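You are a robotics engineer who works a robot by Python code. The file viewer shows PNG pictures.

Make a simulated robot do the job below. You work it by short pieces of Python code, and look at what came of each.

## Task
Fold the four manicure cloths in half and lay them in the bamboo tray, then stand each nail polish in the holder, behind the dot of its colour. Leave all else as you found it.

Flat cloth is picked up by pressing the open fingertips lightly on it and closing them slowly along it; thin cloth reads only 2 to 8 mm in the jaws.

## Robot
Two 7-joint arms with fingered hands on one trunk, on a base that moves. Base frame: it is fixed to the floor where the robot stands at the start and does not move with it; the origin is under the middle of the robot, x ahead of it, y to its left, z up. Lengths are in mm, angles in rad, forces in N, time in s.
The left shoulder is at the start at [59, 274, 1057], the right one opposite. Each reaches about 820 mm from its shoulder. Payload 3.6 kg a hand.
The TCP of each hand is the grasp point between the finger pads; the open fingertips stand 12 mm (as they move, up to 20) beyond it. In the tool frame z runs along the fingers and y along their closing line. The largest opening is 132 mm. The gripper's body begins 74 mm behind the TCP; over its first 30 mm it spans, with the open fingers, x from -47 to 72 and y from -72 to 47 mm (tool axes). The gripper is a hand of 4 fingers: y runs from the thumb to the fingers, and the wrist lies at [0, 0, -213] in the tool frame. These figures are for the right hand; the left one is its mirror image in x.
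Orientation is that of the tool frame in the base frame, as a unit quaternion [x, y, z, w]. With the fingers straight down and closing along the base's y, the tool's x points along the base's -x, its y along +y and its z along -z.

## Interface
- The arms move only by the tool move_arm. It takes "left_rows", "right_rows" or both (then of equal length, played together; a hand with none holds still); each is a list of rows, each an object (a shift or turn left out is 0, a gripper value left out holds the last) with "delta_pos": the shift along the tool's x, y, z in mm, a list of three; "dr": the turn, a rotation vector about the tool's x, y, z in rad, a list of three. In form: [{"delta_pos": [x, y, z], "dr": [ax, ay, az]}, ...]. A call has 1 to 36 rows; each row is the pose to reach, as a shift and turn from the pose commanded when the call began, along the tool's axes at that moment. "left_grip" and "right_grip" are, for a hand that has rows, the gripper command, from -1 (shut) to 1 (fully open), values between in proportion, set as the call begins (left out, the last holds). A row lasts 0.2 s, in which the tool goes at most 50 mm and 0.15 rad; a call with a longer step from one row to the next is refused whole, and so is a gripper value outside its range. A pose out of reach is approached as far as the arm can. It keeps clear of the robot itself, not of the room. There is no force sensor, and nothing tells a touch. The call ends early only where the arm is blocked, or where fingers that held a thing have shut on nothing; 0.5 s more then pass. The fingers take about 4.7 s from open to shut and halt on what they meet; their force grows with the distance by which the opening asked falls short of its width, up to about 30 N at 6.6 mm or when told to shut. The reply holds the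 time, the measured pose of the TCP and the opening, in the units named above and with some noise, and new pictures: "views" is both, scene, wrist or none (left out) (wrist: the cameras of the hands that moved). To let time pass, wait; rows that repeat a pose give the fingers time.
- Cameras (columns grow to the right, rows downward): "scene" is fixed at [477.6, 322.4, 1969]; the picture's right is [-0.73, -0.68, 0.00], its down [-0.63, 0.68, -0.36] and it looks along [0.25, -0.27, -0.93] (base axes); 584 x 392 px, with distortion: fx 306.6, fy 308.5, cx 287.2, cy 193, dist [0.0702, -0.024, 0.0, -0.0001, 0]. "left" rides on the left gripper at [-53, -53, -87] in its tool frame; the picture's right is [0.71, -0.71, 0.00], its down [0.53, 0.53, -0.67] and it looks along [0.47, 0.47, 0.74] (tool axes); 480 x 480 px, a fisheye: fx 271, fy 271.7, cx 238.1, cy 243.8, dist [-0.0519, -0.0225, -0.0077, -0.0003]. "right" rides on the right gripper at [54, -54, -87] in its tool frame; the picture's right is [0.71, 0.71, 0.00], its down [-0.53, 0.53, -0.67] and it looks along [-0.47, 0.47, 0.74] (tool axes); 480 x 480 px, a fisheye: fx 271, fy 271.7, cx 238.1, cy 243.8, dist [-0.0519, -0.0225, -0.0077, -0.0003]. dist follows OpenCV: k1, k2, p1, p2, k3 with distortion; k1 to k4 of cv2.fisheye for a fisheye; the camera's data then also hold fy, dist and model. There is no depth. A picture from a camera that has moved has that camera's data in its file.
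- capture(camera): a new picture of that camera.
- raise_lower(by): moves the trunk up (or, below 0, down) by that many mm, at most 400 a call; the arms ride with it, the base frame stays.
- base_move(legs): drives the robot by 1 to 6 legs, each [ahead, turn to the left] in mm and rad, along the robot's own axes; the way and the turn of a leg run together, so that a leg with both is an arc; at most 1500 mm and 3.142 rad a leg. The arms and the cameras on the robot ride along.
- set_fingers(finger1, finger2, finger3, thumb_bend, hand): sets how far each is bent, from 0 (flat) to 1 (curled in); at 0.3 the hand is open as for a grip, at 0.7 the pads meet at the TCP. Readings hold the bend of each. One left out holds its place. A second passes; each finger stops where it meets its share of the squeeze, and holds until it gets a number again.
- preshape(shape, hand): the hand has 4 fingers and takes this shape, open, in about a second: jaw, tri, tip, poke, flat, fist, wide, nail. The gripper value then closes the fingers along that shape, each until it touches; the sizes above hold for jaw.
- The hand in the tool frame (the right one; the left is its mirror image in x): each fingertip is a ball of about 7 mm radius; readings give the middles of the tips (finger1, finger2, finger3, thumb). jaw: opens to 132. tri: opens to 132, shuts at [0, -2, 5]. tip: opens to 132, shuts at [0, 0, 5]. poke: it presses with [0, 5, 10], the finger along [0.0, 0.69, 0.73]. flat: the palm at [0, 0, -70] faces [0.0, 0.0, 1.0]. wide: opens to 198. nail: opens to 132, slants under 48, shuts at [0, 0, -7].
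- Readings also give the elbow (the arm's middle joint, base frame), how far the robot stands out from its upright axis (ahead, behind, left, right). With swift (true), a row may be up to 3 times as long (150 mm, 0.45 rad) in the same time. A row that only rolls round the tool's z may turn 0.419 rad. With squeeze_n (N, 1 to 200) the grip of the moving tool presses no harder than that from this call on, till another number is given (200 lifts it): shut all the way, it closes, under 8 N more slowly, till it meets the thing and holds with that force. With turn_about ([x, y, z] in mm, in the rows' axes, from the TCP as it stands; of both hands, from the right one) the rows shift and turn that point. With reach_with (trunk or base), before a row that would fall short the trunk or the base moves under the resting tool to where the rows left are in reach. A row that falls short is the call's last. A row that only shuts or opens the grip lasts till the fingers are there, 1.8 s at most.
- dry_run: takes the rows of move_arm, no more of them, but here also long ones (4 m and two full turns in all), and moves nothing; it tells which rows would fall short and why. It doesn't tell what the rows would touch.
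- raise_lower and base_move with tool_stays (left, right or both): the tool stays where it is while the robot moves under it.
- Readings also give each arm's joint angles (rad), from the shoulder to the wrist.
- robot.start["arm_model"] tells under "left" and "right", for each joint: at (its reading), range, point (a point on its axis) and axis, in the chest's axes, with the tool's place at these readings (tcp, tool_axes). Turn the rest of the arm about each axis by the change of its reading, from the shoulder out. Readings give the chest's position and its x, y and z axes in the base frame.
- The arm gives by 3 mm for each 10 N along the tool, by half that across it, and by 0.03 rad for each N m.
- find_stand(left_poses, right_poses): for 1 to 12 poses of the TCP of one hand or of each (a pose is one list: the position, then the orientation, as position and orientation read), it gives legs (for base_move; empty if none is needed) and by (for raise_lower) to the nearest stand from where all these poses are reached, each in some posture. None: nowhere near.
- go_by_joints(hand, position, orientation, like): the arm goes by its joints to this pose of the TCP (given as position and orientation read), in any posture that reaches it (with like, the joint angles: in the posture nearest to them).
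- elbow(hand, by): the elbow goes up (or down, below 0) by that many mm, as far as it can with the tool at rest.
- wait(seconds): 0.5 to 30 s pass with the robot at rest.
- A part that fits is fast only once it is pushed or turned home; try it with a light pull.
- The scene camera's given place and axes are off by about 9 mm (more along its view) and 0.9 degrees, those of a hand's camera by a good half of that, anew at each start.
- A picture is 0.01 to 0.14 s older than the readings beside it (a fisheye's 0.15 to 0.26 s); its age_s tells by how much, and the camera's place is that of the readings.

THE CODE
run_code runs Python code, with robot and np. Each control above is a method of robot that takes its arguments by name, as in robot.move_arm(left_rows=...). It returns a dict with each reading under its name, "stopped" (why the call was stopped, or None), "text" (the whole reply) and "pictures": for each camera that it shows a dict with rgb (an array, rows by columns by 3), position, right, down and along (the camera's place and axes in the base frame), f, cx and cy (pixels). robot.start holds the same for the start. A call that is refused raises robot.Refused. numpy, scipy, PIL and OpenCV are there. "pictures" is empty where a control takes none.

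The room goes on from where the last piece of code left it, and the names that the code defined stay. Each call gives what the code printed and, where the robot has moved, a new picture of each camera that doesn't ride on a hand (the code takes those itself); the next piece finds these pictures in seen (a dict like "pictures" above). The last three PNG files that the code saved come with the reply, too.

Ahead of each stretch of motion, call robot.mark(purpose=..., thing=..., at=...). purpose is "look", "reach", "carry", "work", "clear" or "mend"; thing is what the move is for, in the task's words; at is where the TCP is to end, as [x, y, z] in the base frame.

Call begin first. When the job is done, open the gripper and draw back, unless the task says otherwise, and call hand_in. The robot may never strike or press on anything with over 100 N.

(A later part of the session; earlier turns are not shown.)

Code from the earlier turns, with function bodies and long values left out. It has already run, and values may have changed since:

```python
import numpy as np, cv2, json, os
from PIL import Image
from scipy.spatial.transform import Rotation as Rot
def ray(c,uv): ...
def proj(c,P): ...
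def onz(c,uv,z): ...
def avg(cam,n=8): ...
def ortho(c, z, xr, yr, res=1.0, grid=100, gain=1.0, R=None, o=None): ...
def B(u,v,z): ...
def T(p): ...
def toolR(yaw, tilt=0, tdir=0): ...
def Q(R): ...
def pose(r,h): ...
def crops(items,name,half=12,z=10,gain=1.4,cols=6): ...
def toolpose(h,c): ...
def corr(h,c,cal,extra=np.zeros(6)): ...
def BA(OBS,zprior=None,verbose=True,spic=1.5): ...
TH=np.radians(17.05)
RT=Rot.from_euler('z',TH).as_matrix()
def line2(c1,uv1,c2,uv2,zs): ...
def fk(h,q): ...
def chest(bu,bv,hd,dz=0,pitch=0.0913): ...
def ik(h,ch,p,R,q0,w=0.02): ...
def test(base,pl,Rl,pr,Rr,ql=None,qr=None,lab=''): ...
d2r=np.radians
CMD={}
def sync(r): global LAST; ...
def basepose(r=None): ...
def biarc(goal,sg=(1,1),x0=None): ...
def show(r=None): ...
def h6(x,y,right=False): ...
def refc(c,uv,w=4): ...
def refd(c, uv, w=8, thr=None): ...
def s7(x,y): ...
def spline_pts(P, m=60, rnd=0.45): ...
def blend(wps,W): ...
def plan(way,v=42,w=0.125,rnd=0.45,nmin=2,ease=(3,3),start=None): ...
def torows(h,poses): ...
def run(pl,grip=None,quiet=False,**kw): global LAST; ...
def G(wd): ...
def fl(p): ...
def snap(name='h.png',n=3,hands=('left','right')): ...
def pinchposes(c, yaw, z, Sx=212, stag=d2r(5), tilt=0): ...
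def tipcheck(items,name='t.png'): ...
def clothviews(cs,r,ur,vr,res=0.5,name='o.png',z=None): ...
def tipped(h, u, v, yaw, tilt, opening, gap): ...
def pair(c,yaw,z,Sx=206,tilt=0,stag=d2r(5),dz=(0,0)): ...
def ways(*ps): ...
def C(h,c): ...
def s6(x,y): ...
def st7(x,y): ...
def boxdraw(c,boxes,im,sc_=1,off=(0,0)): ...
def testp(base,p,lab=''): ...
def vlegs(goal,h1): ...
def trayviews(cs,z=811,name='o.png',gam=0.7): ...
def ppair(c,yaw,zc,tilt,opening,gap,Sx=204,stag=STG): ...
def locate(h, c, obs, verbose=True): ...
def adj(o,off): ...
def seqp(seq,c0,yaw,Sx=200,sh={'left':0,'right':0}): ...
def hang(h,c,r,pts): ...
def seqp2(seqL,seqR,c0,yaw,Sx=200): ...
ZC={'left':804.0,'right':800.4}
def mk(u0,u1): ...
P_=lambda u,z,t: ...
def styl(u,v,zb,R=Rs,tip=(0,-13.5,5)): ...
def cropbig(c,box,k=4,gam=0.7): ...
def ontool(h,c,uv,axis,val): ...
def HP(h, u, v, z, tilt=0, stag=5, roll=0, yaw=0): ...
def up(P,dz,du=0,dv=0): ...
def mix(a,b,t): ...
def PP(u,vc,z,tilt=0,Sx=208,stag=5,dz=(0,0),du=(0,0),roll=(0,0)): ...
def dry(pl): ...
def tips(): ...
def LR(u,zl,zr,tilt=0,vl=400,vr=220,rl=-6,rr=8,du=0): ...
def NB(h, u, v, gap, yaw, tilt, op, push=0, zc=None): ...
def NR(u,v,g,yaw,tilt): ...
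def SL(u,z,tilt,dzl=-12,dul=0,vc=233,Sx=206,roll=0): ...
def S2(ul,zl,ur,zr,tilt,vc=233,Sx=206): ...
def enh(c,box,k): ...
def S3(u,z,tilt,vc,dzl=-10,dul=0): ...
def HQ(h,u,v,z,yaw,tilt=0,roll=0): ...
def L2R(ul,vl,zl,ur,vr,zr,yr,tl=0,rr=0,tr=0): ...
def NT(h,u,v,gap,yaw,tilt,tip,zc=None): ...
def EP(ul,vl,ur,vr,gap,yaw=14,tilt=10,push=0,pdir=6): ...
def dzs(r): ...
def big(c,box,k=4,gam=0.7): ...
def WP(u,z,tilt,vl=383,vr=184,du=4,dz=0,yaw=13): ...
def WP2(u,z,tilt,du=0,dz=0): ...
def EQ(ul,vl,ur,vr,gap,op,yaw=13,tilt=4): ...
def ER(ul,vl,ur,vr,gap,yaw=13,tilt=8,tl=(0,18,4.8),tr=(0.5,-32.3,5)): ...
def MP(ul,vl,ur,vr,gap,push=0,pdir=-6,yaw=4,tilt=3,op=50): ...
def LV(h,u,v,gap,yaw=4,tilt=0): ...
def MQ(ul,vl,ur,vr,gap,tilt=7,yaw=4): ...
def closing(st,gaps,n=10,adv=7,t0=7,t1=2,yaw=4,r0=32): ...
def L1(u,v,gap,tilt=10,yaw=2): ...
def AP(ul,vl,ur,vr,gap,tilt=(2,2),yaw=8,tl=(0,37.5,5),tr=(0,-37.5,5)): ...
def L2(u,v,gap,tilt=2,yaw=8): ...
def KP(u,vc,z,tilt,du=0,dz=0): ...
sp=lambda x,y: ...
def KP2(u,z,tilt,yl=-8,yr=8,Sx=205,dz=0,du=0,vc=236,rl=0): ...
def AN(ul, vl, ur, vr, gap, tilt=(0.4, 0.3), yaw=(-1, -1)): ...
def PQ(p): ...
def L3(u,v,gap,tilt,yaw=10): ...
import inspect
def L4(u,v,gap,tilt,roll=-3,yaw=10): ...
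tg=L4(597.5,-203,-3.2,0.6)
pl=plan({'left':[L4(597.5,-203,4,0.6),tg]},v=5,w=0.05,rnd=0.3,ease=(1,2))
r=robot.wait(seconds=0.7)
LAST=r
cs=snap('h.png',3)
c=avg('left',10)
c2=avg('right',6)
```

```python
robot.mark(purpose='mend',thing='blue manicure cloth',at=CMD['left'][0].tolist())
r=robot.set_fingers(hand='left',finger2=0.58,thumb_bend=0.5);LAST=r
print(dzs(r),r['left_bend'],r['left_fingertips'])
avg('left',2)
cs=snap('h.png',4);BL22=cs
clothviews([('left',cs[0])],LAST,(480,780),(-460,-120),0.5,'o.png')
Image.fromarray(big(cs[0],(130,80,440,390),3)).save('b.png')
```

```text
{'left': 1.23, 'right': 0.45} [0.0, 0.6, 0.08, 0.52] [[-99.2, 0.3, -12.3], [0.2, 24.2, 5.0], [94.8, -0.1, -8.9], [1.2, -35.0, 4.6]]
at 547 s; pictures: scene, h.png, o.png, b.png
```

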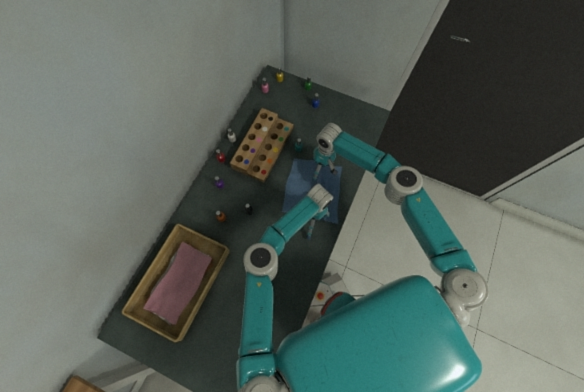

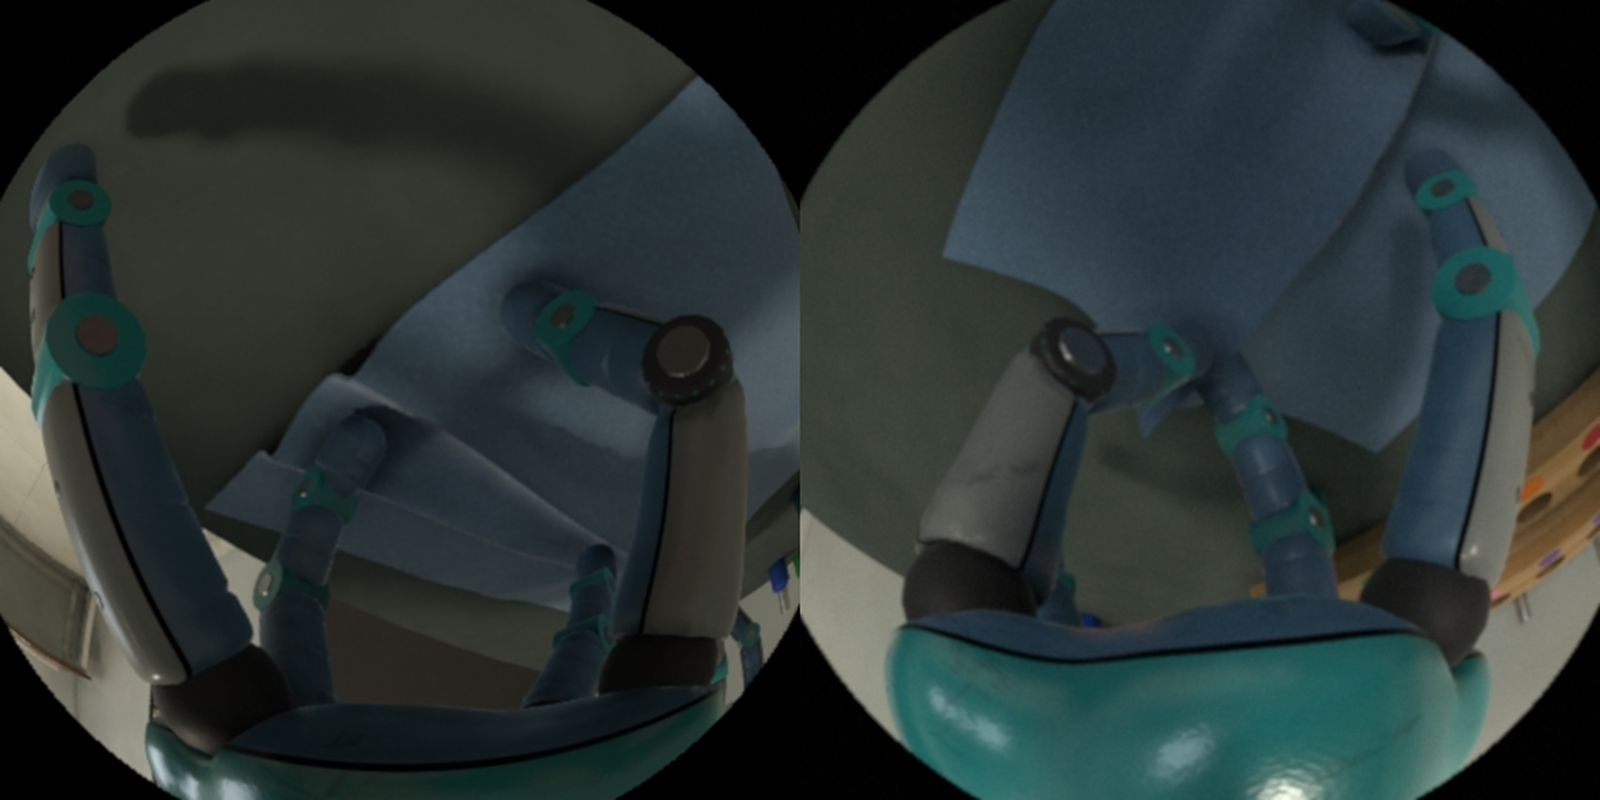

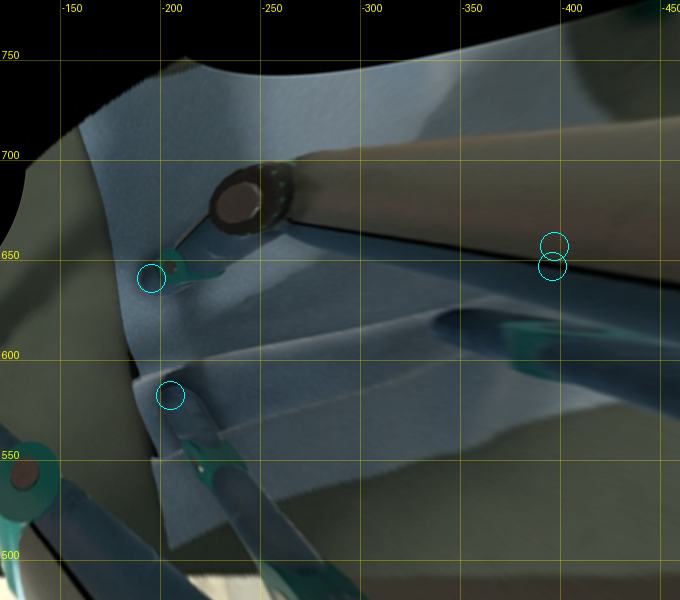

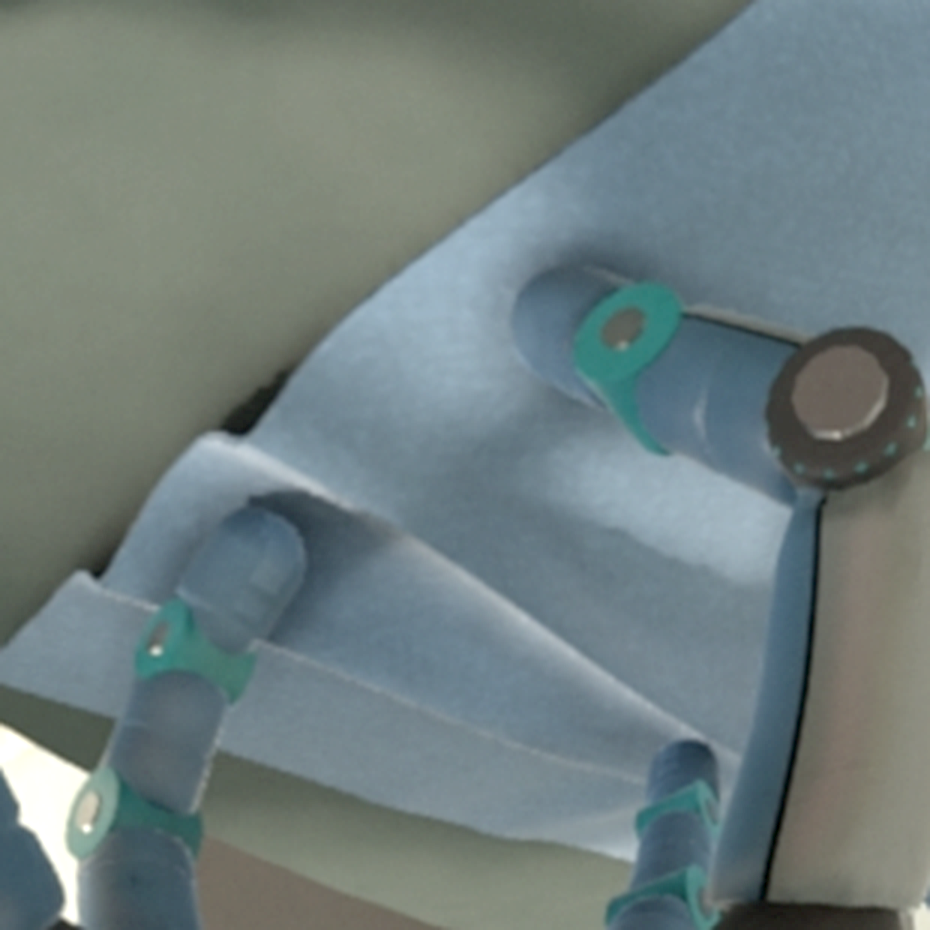

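```python
robot.mark(purpose='work',thing='blue manicure cloth',at=CMD['left'][0].tolist())
r=robot.set_fingers(hand='left',thumb_bend=0.61);LAST=r
print(dzs(r),r['left_bend'],r['left_fingertips'])
avg('left',2)
c=avg('left',4);BL23=c
clothviews([('left',c)],LAST,(480,780),(-460,-120),0.5,'o.png')
Image.fromarray(big(c,(130,130,400,400),4)).save('b.png')
```

```text
{'left': 2.13, 'right': 0.25} [0.0, 0.58, 0.08, 0.6] [[-99.2, 0.3, -12.3], [-0.7, 27.1, 5.3], [94.8, -0.1, -8.9], [0.7, -25.1, 5.3]]
at 548 s; pictures: scene, o.png, b.png
```

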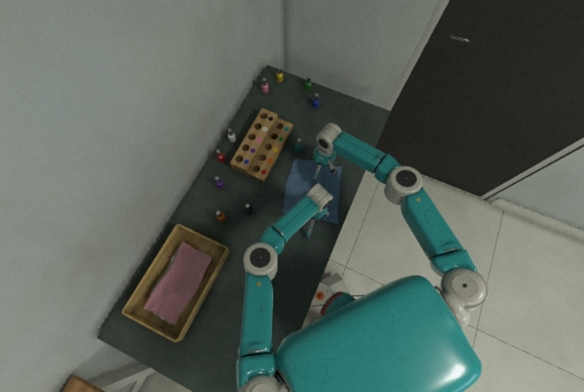

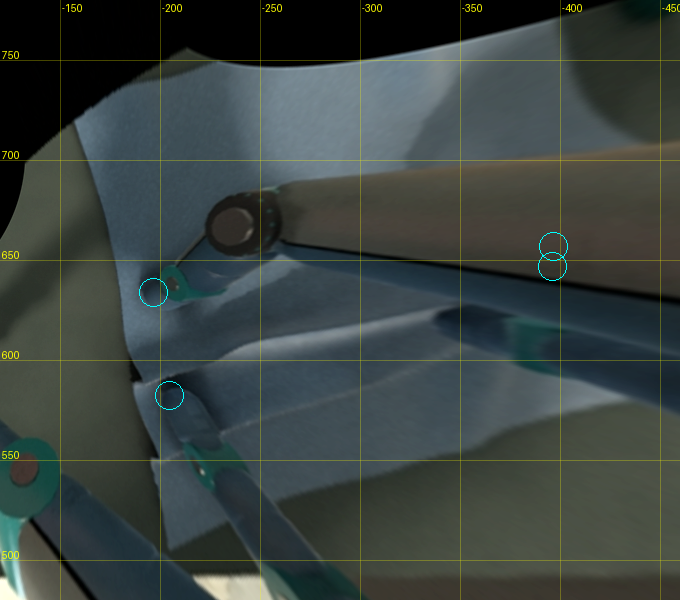

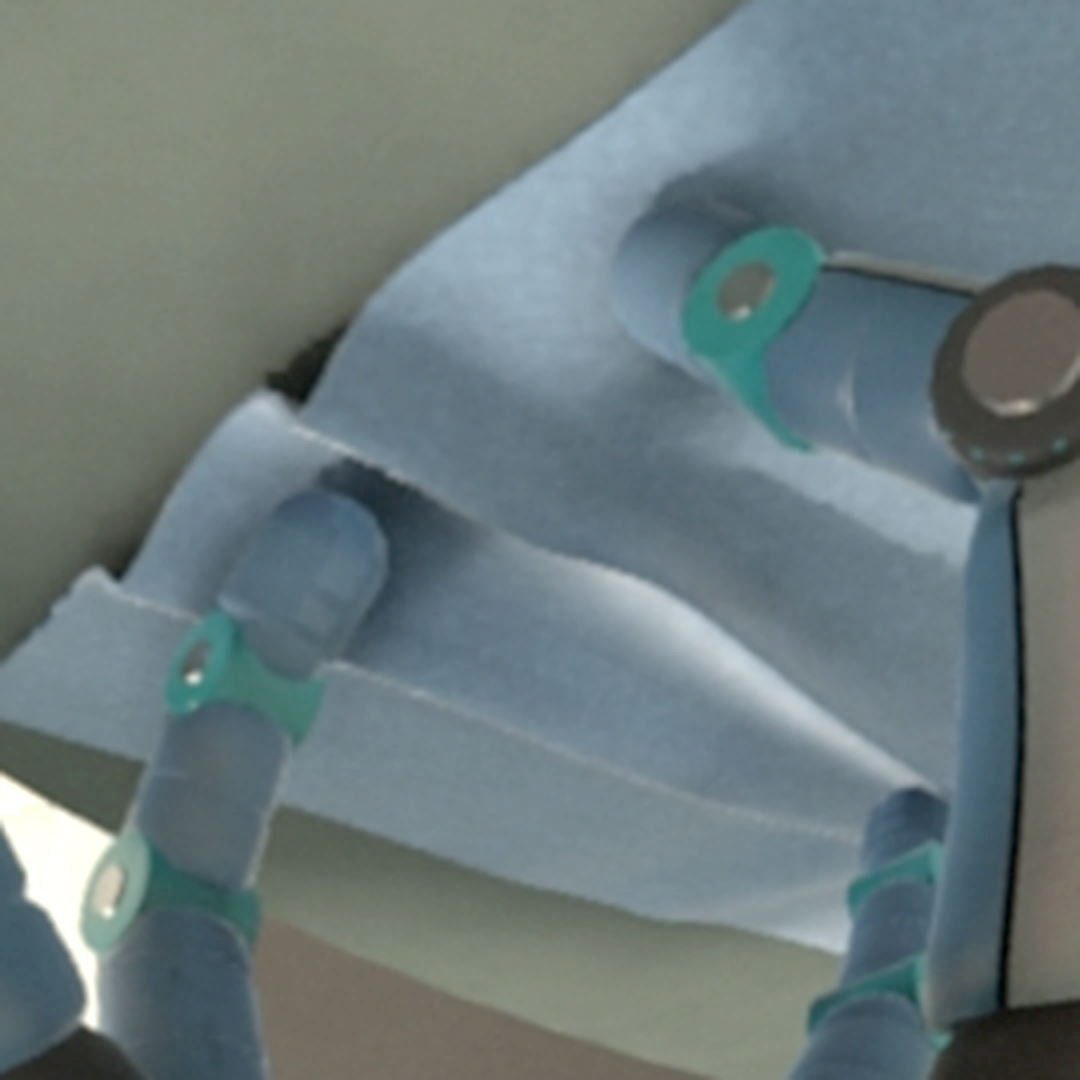

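```python
r=robot.set_fingers(hand='left',finger2=0.73);LAST=r
print(dzs(r),r['left_bend'],r['left_fingertips'])
avg('left',2)
c=avg('left',4);BL24=c
clothviews([('left',c)],LAST,(480,780),(-460,-120),0.5,'o.png')
Image.fromarray(big(c,(130,130,400,400),4)).save('b.png')
```

```text
{'left': 1.13, 'right': 0.15} [0.0, 0.72, 0.08, 0.61] [[-99.2, 0.3, -12.3], [0.4, 4.4, 2.7], [94.8, -0.1, -8.9], [-0.4, -20.6, 3.9]]
at 549 s; pictures: scene, o.png, b.png
```

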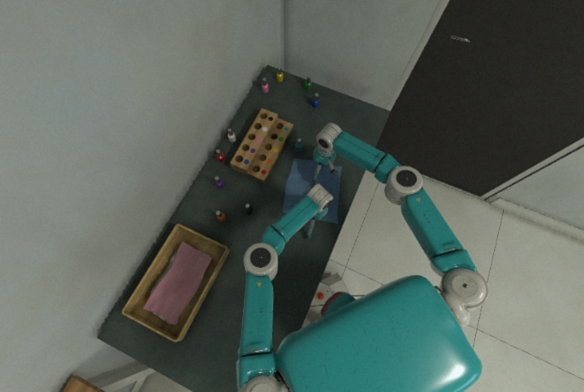

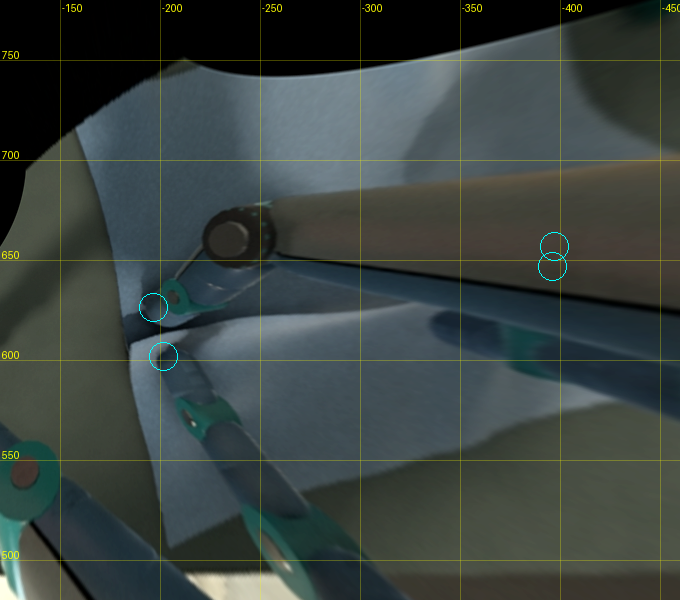

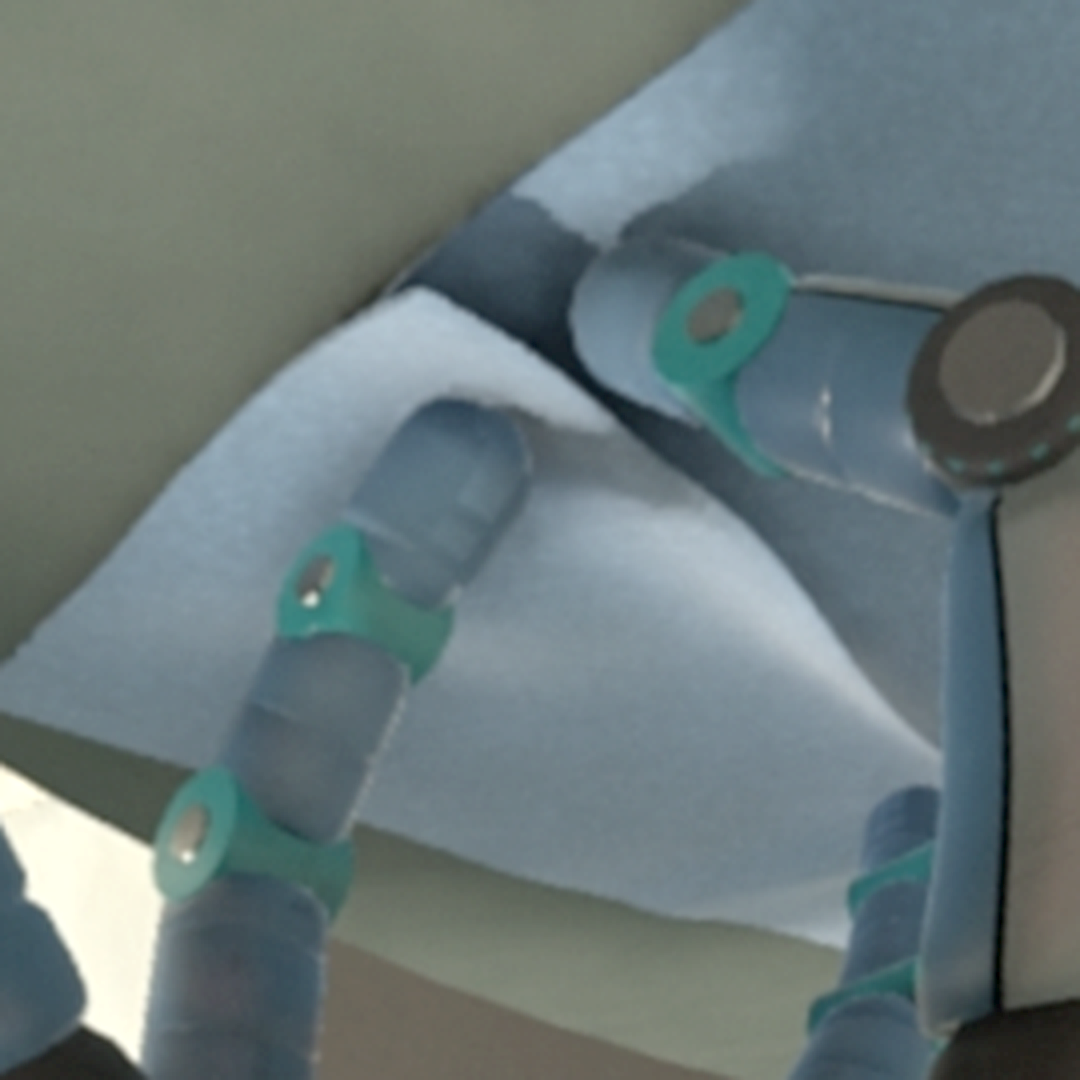

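```python
c=avg('left',10);BL24=c
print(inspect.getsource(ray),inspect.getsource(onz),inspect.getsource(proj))
im=np.array(Image.fromarray(c['rgb']).resize((1440,1440),Image.LANCZOS)).astype(float)
Image.fromarray((255*np.clip(im/np.percentile(im,90),0,1)**0.8).astype(np.uint8)[:1000]).save('b.png')
clothviews([('left',c)],LAST,(570,660),(-270,-160),0.12,'o.png')
print(T(C('left',c)['position']))
```

```text
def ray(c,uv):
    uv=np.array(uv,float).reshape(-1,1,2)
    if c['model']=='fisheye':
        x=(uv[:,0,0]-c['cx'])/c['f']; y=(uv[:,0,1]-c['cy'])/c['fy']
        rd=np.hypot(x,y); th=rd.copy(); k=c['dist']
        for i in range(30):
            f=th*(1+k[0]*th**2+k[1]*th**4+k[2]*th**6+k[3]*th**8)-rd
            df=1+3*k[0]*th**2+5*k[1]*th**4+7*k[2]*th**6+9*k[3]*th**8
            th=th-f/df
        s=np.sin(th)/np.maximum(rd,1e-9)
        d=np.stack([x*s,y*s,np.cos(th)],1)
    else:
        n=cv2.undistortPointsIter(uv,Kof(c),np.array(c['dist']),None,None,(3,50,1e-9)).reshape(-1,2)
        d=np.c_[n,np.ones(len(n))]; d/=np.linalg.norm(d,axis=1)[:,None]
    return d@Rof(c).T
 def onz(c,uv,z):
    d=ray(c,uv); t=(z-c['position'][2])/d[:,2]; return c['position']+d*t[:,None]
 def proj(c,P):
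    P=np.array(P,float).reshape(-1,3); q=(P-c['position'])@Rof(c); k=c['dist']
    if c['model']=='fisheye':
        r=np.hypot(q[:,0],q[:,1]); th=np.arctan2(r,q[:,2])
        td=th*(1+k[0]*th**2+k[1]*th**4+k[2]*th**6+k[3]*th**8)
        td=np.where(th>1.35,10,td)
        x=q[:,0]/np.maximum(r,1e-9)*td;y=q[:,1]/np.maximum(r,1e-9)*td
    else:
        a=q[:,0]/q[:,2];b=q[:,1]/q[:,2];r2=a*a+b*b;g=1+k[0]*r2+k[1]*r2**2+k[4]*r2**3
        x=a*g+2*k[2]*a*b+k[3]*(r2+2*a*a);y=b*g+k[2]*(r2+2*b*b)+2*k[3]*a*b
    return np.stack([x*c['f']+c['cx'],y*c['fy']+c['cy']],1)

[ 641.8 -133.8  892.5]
at 549 s; pictures: b.png, o.png
```

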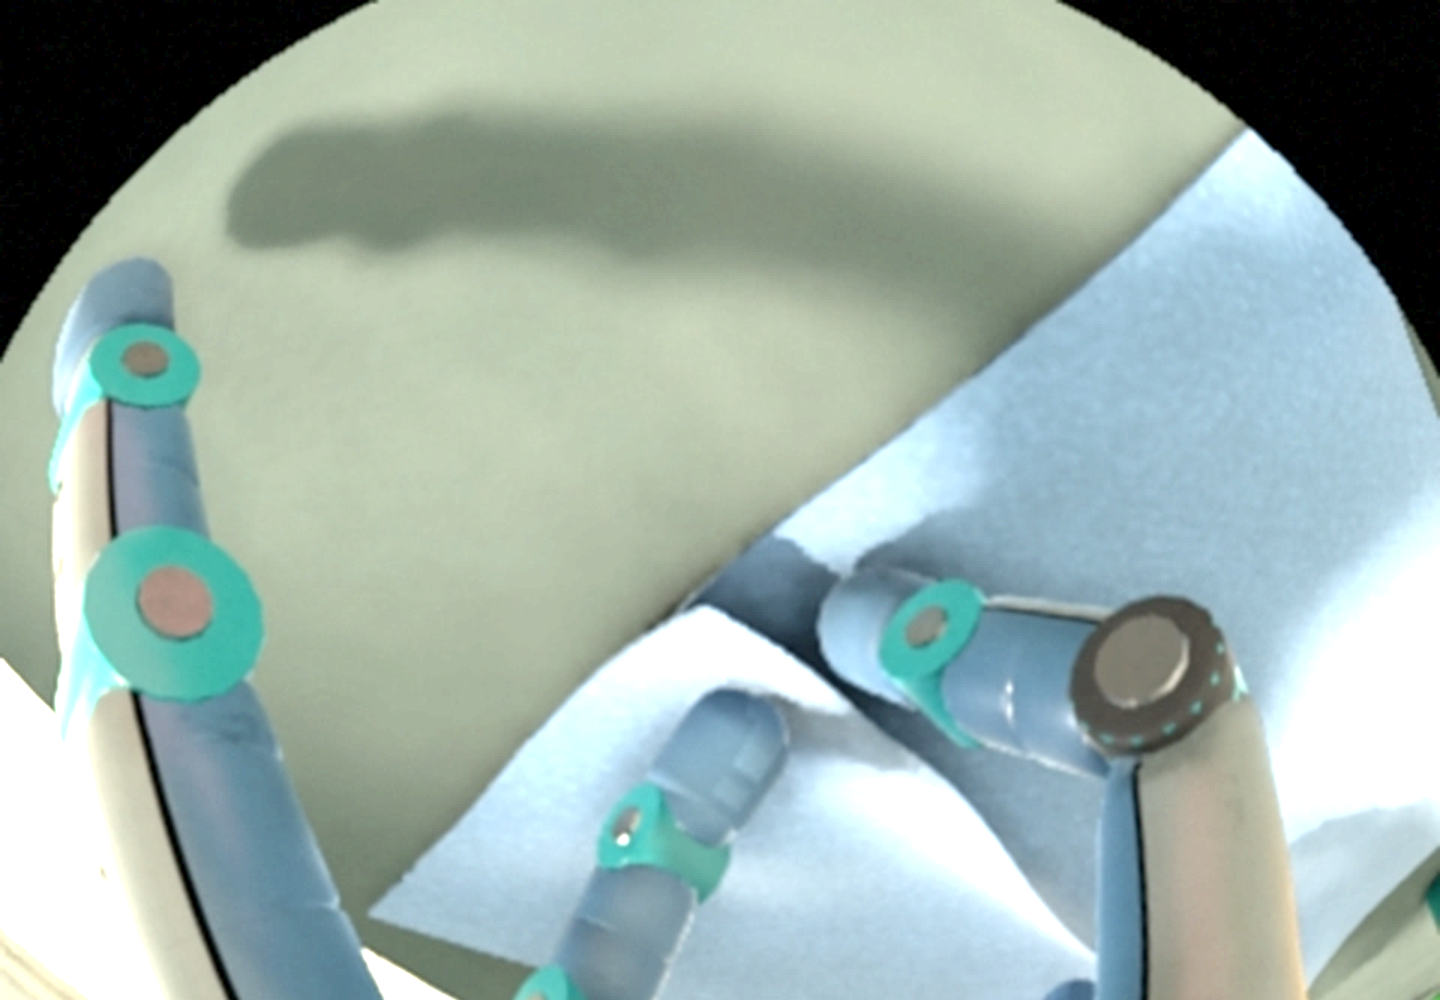

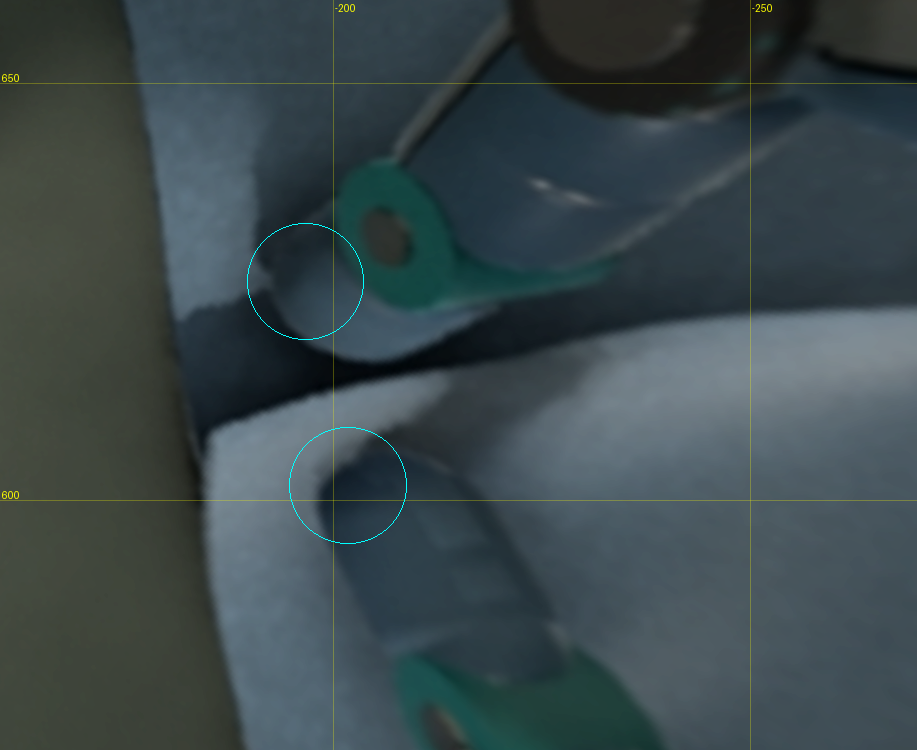

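```python
cc=C('left',BL24)
p,R=pose(LAST,'left');f1=p+R@LAST['left_fingertips'][0]
sh=onz(cc,[(268/3,200/3)],802.2)[0];print(T(f1),T(sh))
Ld=(sh-f1)/(f1[2]-802.2);print('light per mm height',T(Ld))
cam=cc['position']
def hgt(apx,shx):
    a=onz(cc,[apx],803)[0];s=onz(cc,[shx],803)[0];k=(cam-a)/(cam[2]-803)
    A=(k+Ld)[:2];h=np.dot(A,(s-a)[:2])/np.dot(A,A);return round(h,1),T(a+k*h),T(s),np.round((s-a)[:2]-A*h,1)
print(hgt((700/3,605/3),(780/3,535/3)))
print(hgt((745/3,622/3),(838/3,570/3)))
for i in(1,3):print(T(p+R@LAST['left_fingertips'][i]))
```

```text
[ 588.1 -102.4  821.8] [ 602.7 -104.1  802.2]
light per mm height [ 0.7 -0.1 -1. ]
(np.float64(11.8), array([ 612.4, -178. ,  814.8]), array([ 622.4, -181.8,  803. ]), array([ 2. , -2.3]))
(np.float64(10.7), array([ 614.9, -183.8,  813.7]), array([ 625.8, -190.7,  803. ]), array([ 4.6, -4.8]))
[ 601.7 -201.8  811.6]
[ 626.2 -196.6  810.5]
at 549 s; pictures: none, as the robot has not moved
```

```python
r=robot.set_fingers(hand='left',thumb_bend=0.69);LAST=r
print(dzs(r),r['left_bend'],r['left_fingertips'])
avg('left',2)
c=avg('left',6);BL25=c
Image.fromarray(big(c,(160,140,340,320),6)).save('b.png')
```

```text
{'left': 3.03, 'right': 0.35} [0.0, 0.73, 0.08, 0.68] [[-99.2, 0.3, -12.3], [0.2, 3.0, 1.5], [94.8, -0.1, -8.9], [0.6, -11.6, 7.1]]
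at 550 s; pictures: scene, b.png
```

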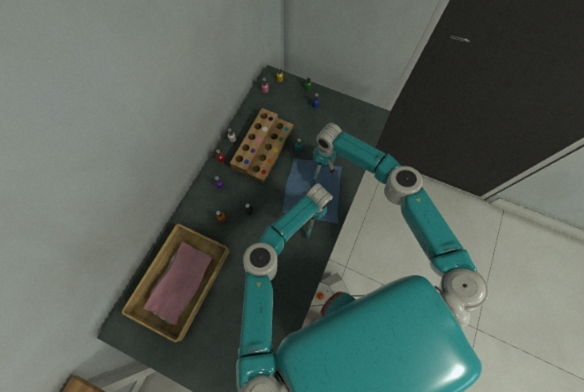

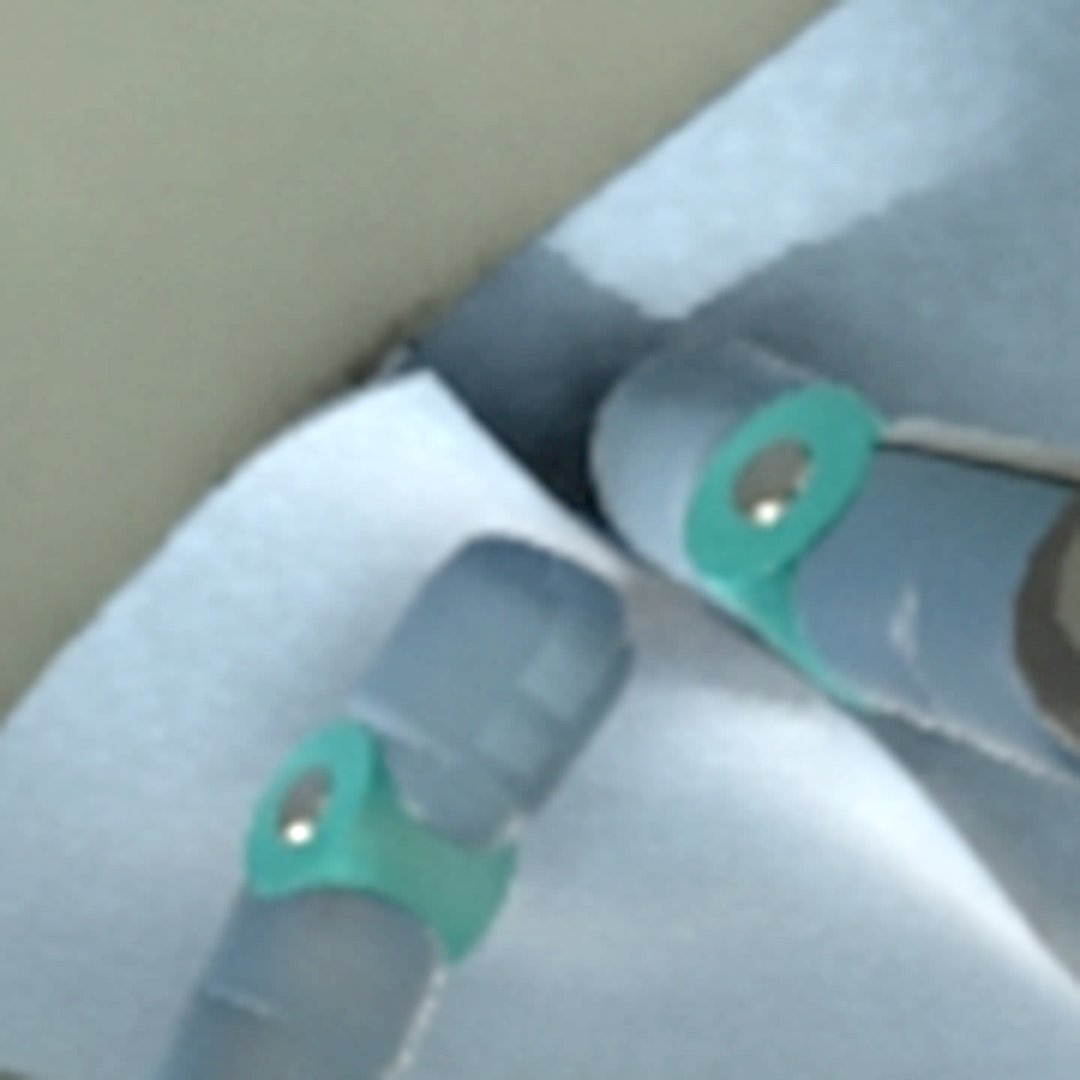

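```python
c=BL25
clothviews([('left',c)],LAST,(480,780),(-300,-120),0.3,'o.png')
cc=C('left',c);cam=cc['position']
print(hgt((160+430/6,140+370/6),(160+545/6,140+240/6)))
p,R=pose(LAST,'left')
for i in(1,3):print(T(p+R@LAST['left_fingertips'][i]))
cs=snap('h.png',4)
```

```text
(np.float64(10.3), array([ 613.9, -179.4,  813.3]), array([ 622. , -181.3,  803. ]), array([ 0.7, -0.8]))
[ 606.9 -201.1  814.7]
[ 621.5 -199.1  809.3]
at 550 s; pictures: o.png, h.png
```

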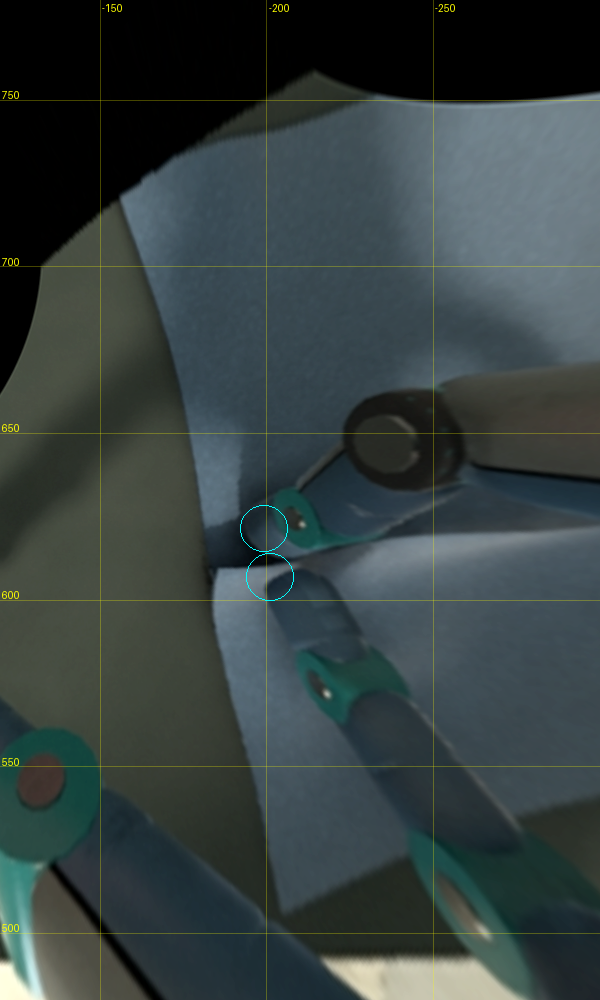

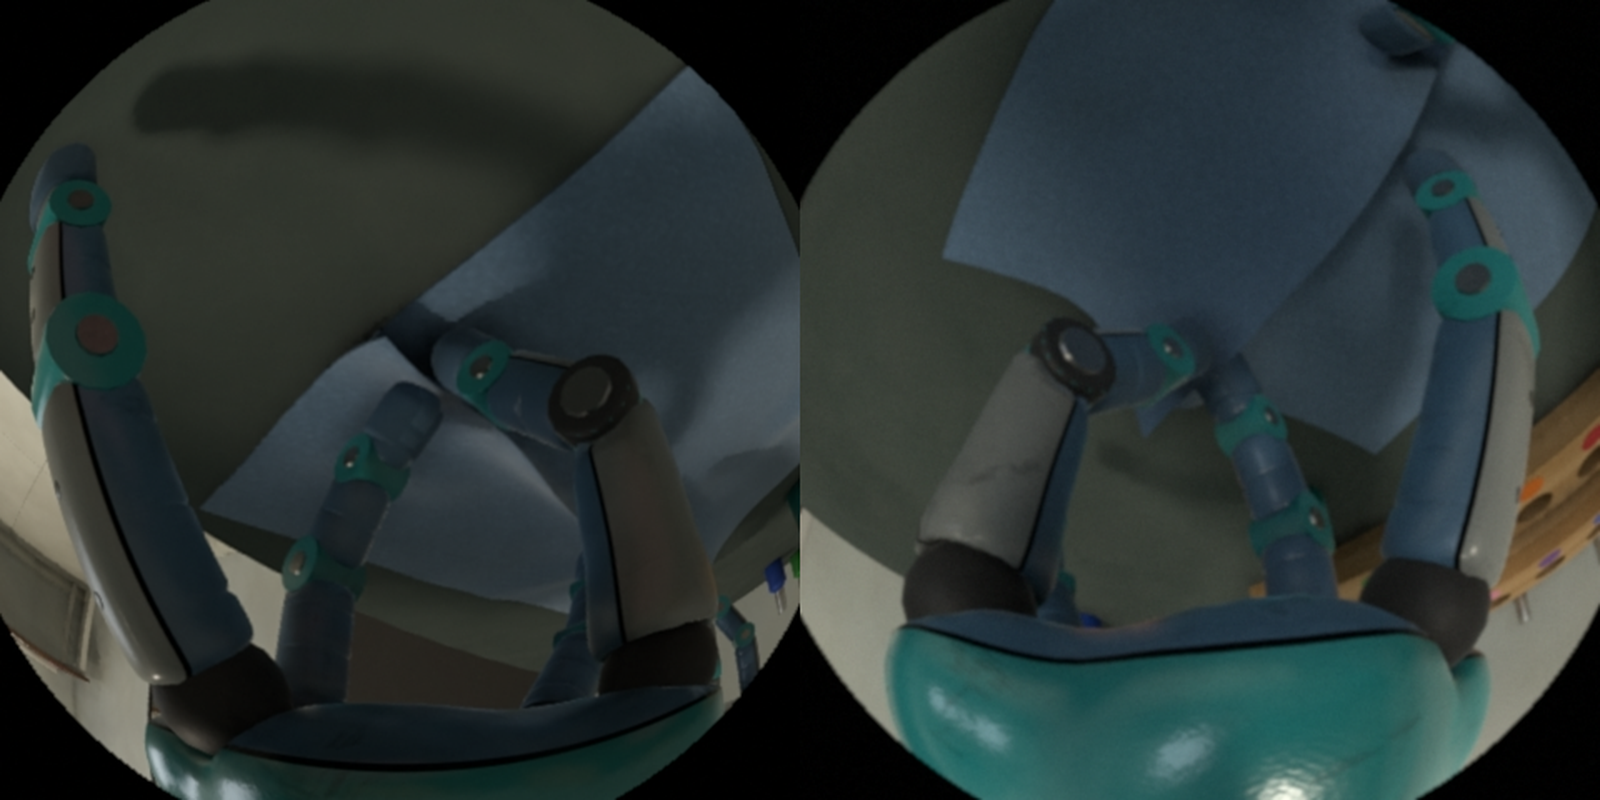

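```python
w=[L4(596,-203,8,0.2,-3.5),L4(584,-204.5,9,-0.8,-4.3),L4(579,-205,3.5,-1.2,-4.6)]
pl=plan({'left':w},v=6,w=0.05,rnd=0.4,ease=(2,2))
if dry(pl):
    robot.mark(purpose='mend',thing='blue manicure cloth',at=w[-1][0].tolist())
    r=run(pl,quiet=True);print(dzs(r),r['left_bend'],r['left_fingertips'])
    p,R=pose(r,'left')
    for i in range(4): print(i,T(p+R@r['left_fingertips'][i]))
    avg('left',2)
    c=avg('left',5);BL26=c
    clothviews([('left',c)],LAST,(480,780),(-460,-120),0.5,'o.png')
    Image.fromarray(big(c,(130,130,400,400),4)).save('b.png')
```

```text
dry 6 ok
  note: ["left joints allow a turn about the tool's z of: [5.061, -0.873]"]
{'left': 0.27, 'right': 0.25} [0.0, 0.72, 0.08, 0.69] [[-99.2, 0.3, -12.3], [0.2, 3.0, 1.5], [94.8, -0.1, -8.9], [-0.3, -11.4, 6.0]]
0 [ 570.8 -104.4  824.5]
1 [ 586.  -203.4  818.4]
2 [ 606.1 -294.8  835.9]
3 [ 600.  -200.7  813.6]
at 552 s; pictures: scene, o.png, b.png
```

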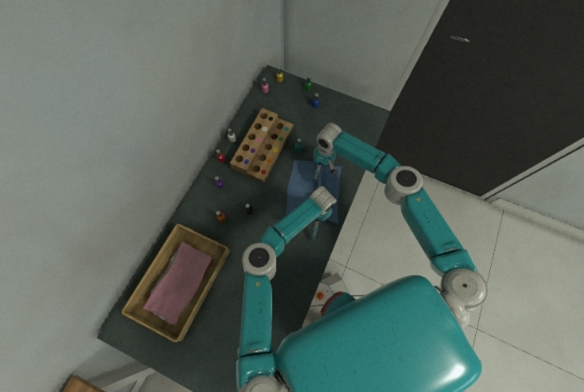

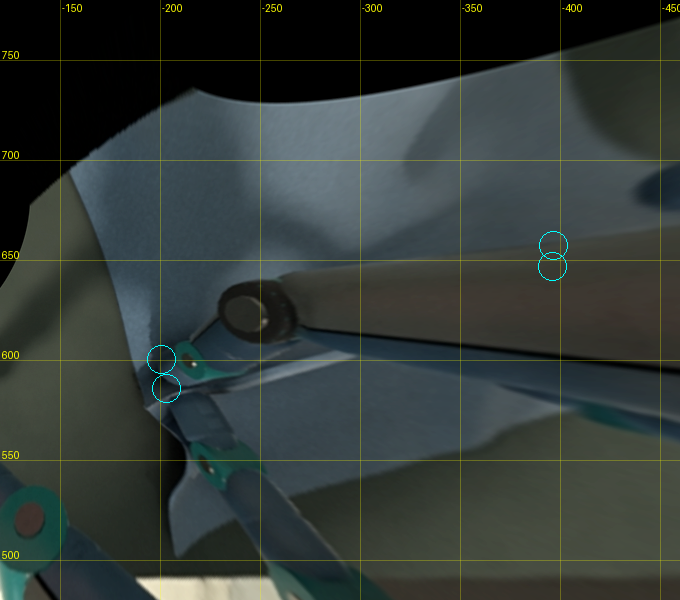

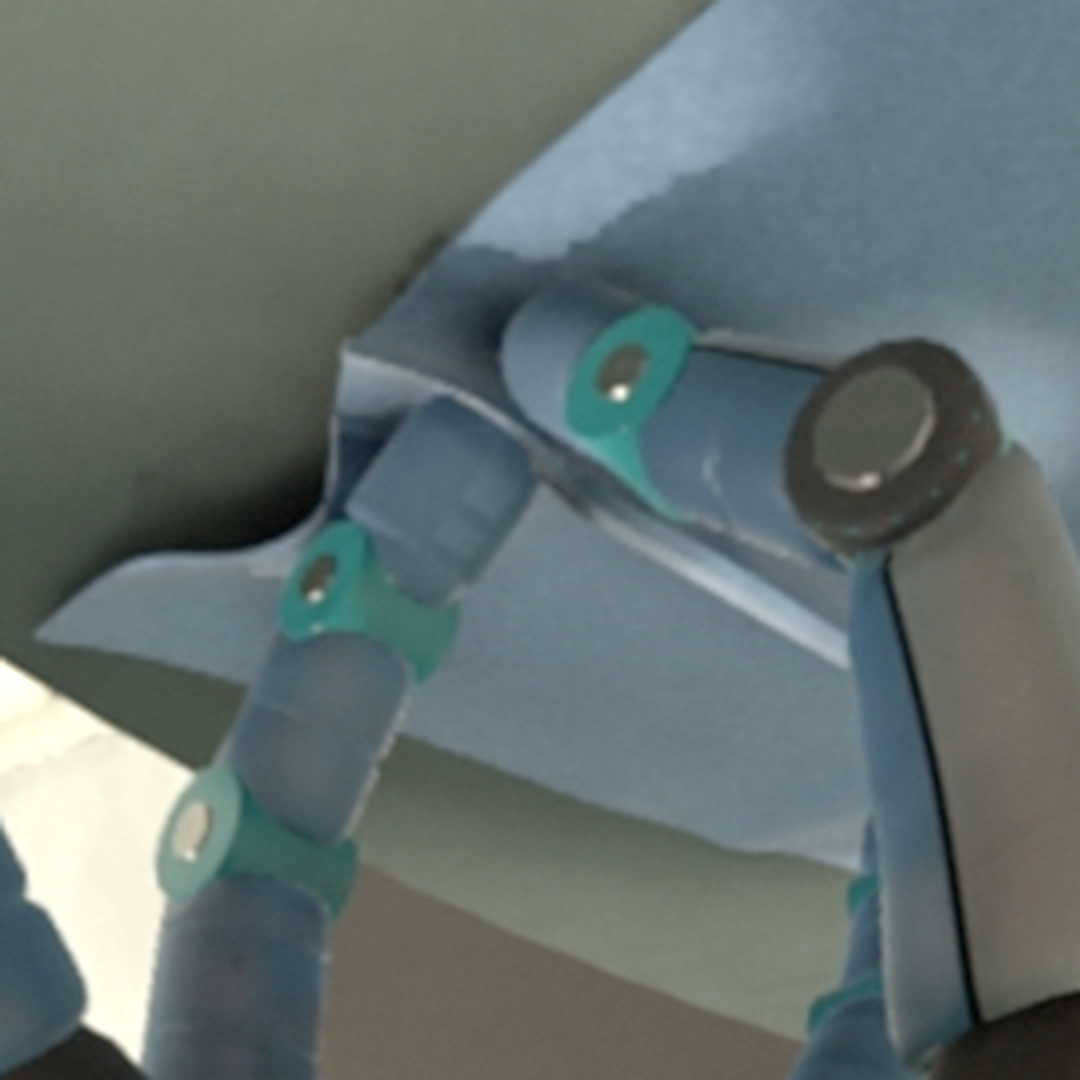

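```python
r=robot.set_fingers(hand='left',finger2=0.69,thumb_bend=0.55);LAST=r
print(dzs(r),r['left_bend'],r['left_fingertips'])
p,R=pose(r,'left')
for i in range(4): print(i,T(p+R@r['left_fingertips'][i]))
avg('left',2)
c=avg('left',5);BL27=c
clothviews([('left',c)],LAST,(480,780),(-460,-120),0.5,'o.png')
Image.fromarray(big(c,(130,130,400,400),4)).save('b.png')
```

```text
{'left': -0.03, 'right': 0.25} [0.0, 0.69, 0.08, 0.55] [[-99.2, 0.3, -12.3], [-1.0, 7.7, 5.2], [94.8, -0.1, -8.9], [-0.3, -30.8, 5.0]]
0 [ 570.6 -104.   824.1]
1 [ 580.9 -203.   814.4]
2 [ 606.  -294.4  835.7]
3 [ 618.9 -196.8  813.8]
at 554 s; pictures: scene, o.png, b.png
```

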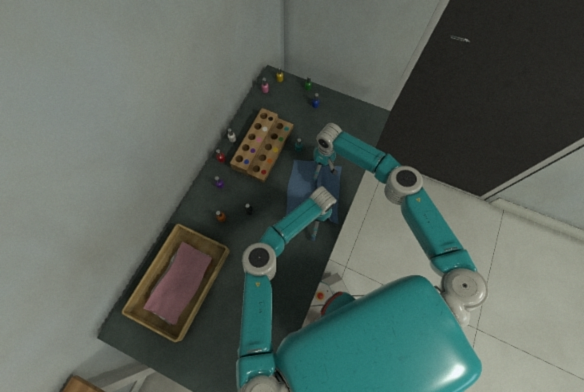

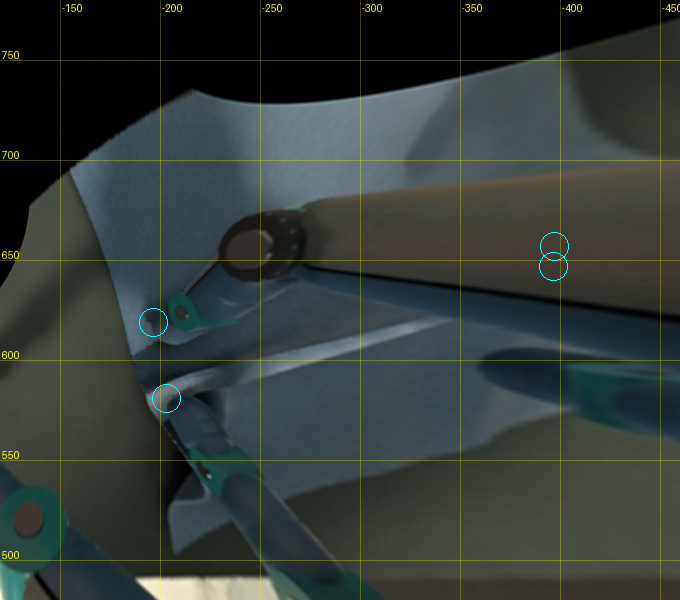

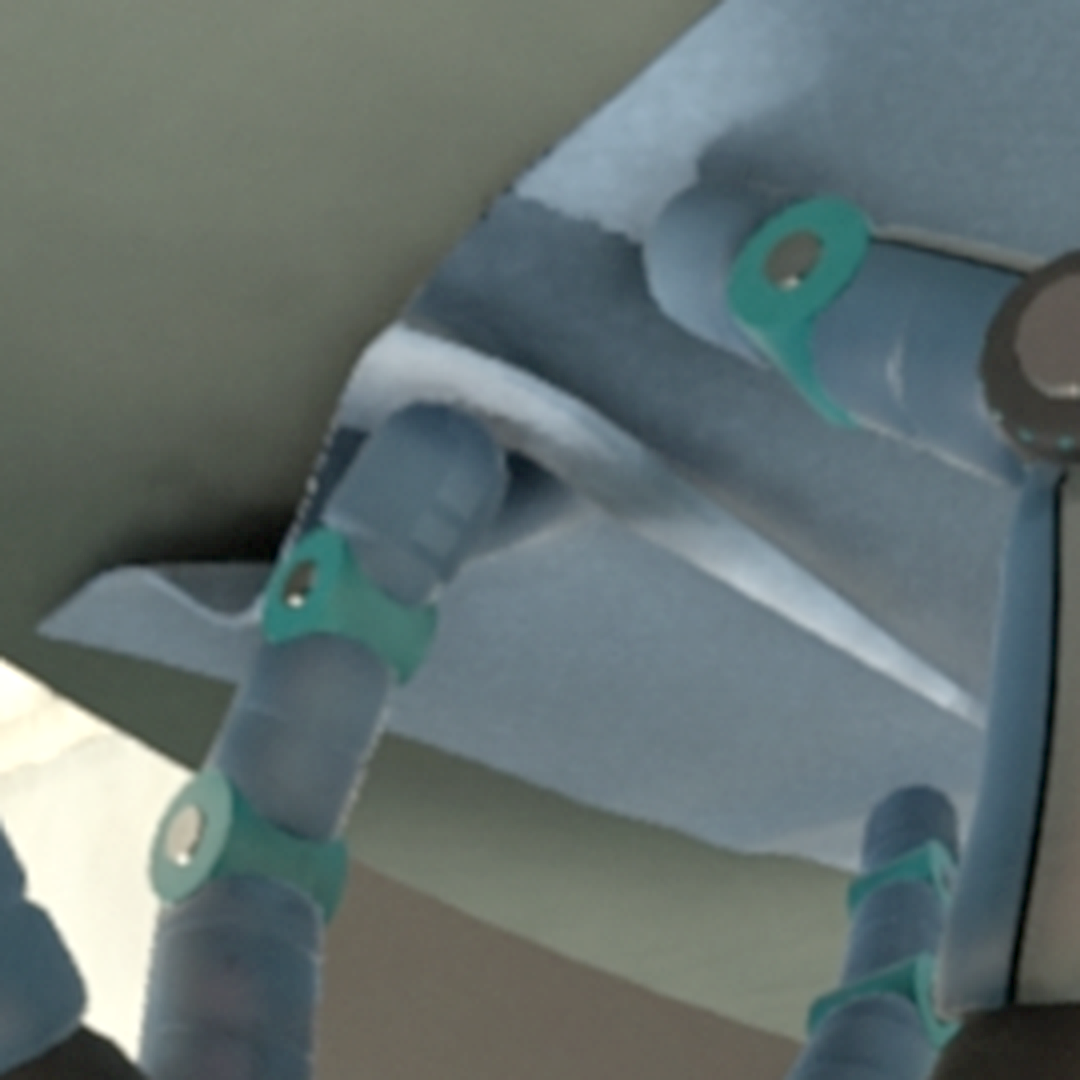

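```python
c2=avg('right',6)
s=avg('scene',12)
a=np.array(ortho(C('right',c2),803,(480,800),(-460,-120),0.5,50,1.6,RT,np.zeros(3)))
b=np.array(ortho(C('right',BL22[1]),803,(480,800),(-460,-120),0.5,50,1.6,RT,np.zeros(3)))
d=np.array(ortho(C('scene',s),803,(480,800),(-460,-120),0.5,50,1.6,RT,np.zeros(3)))
Image.fromarray(np.hstack([b,a,d])).save('o.png')
Image.fromarray(big(c2,(120,0,480,300),3,0.8)).save('b2.png')
```

```text
at 554 s; pictures: b2.png
```

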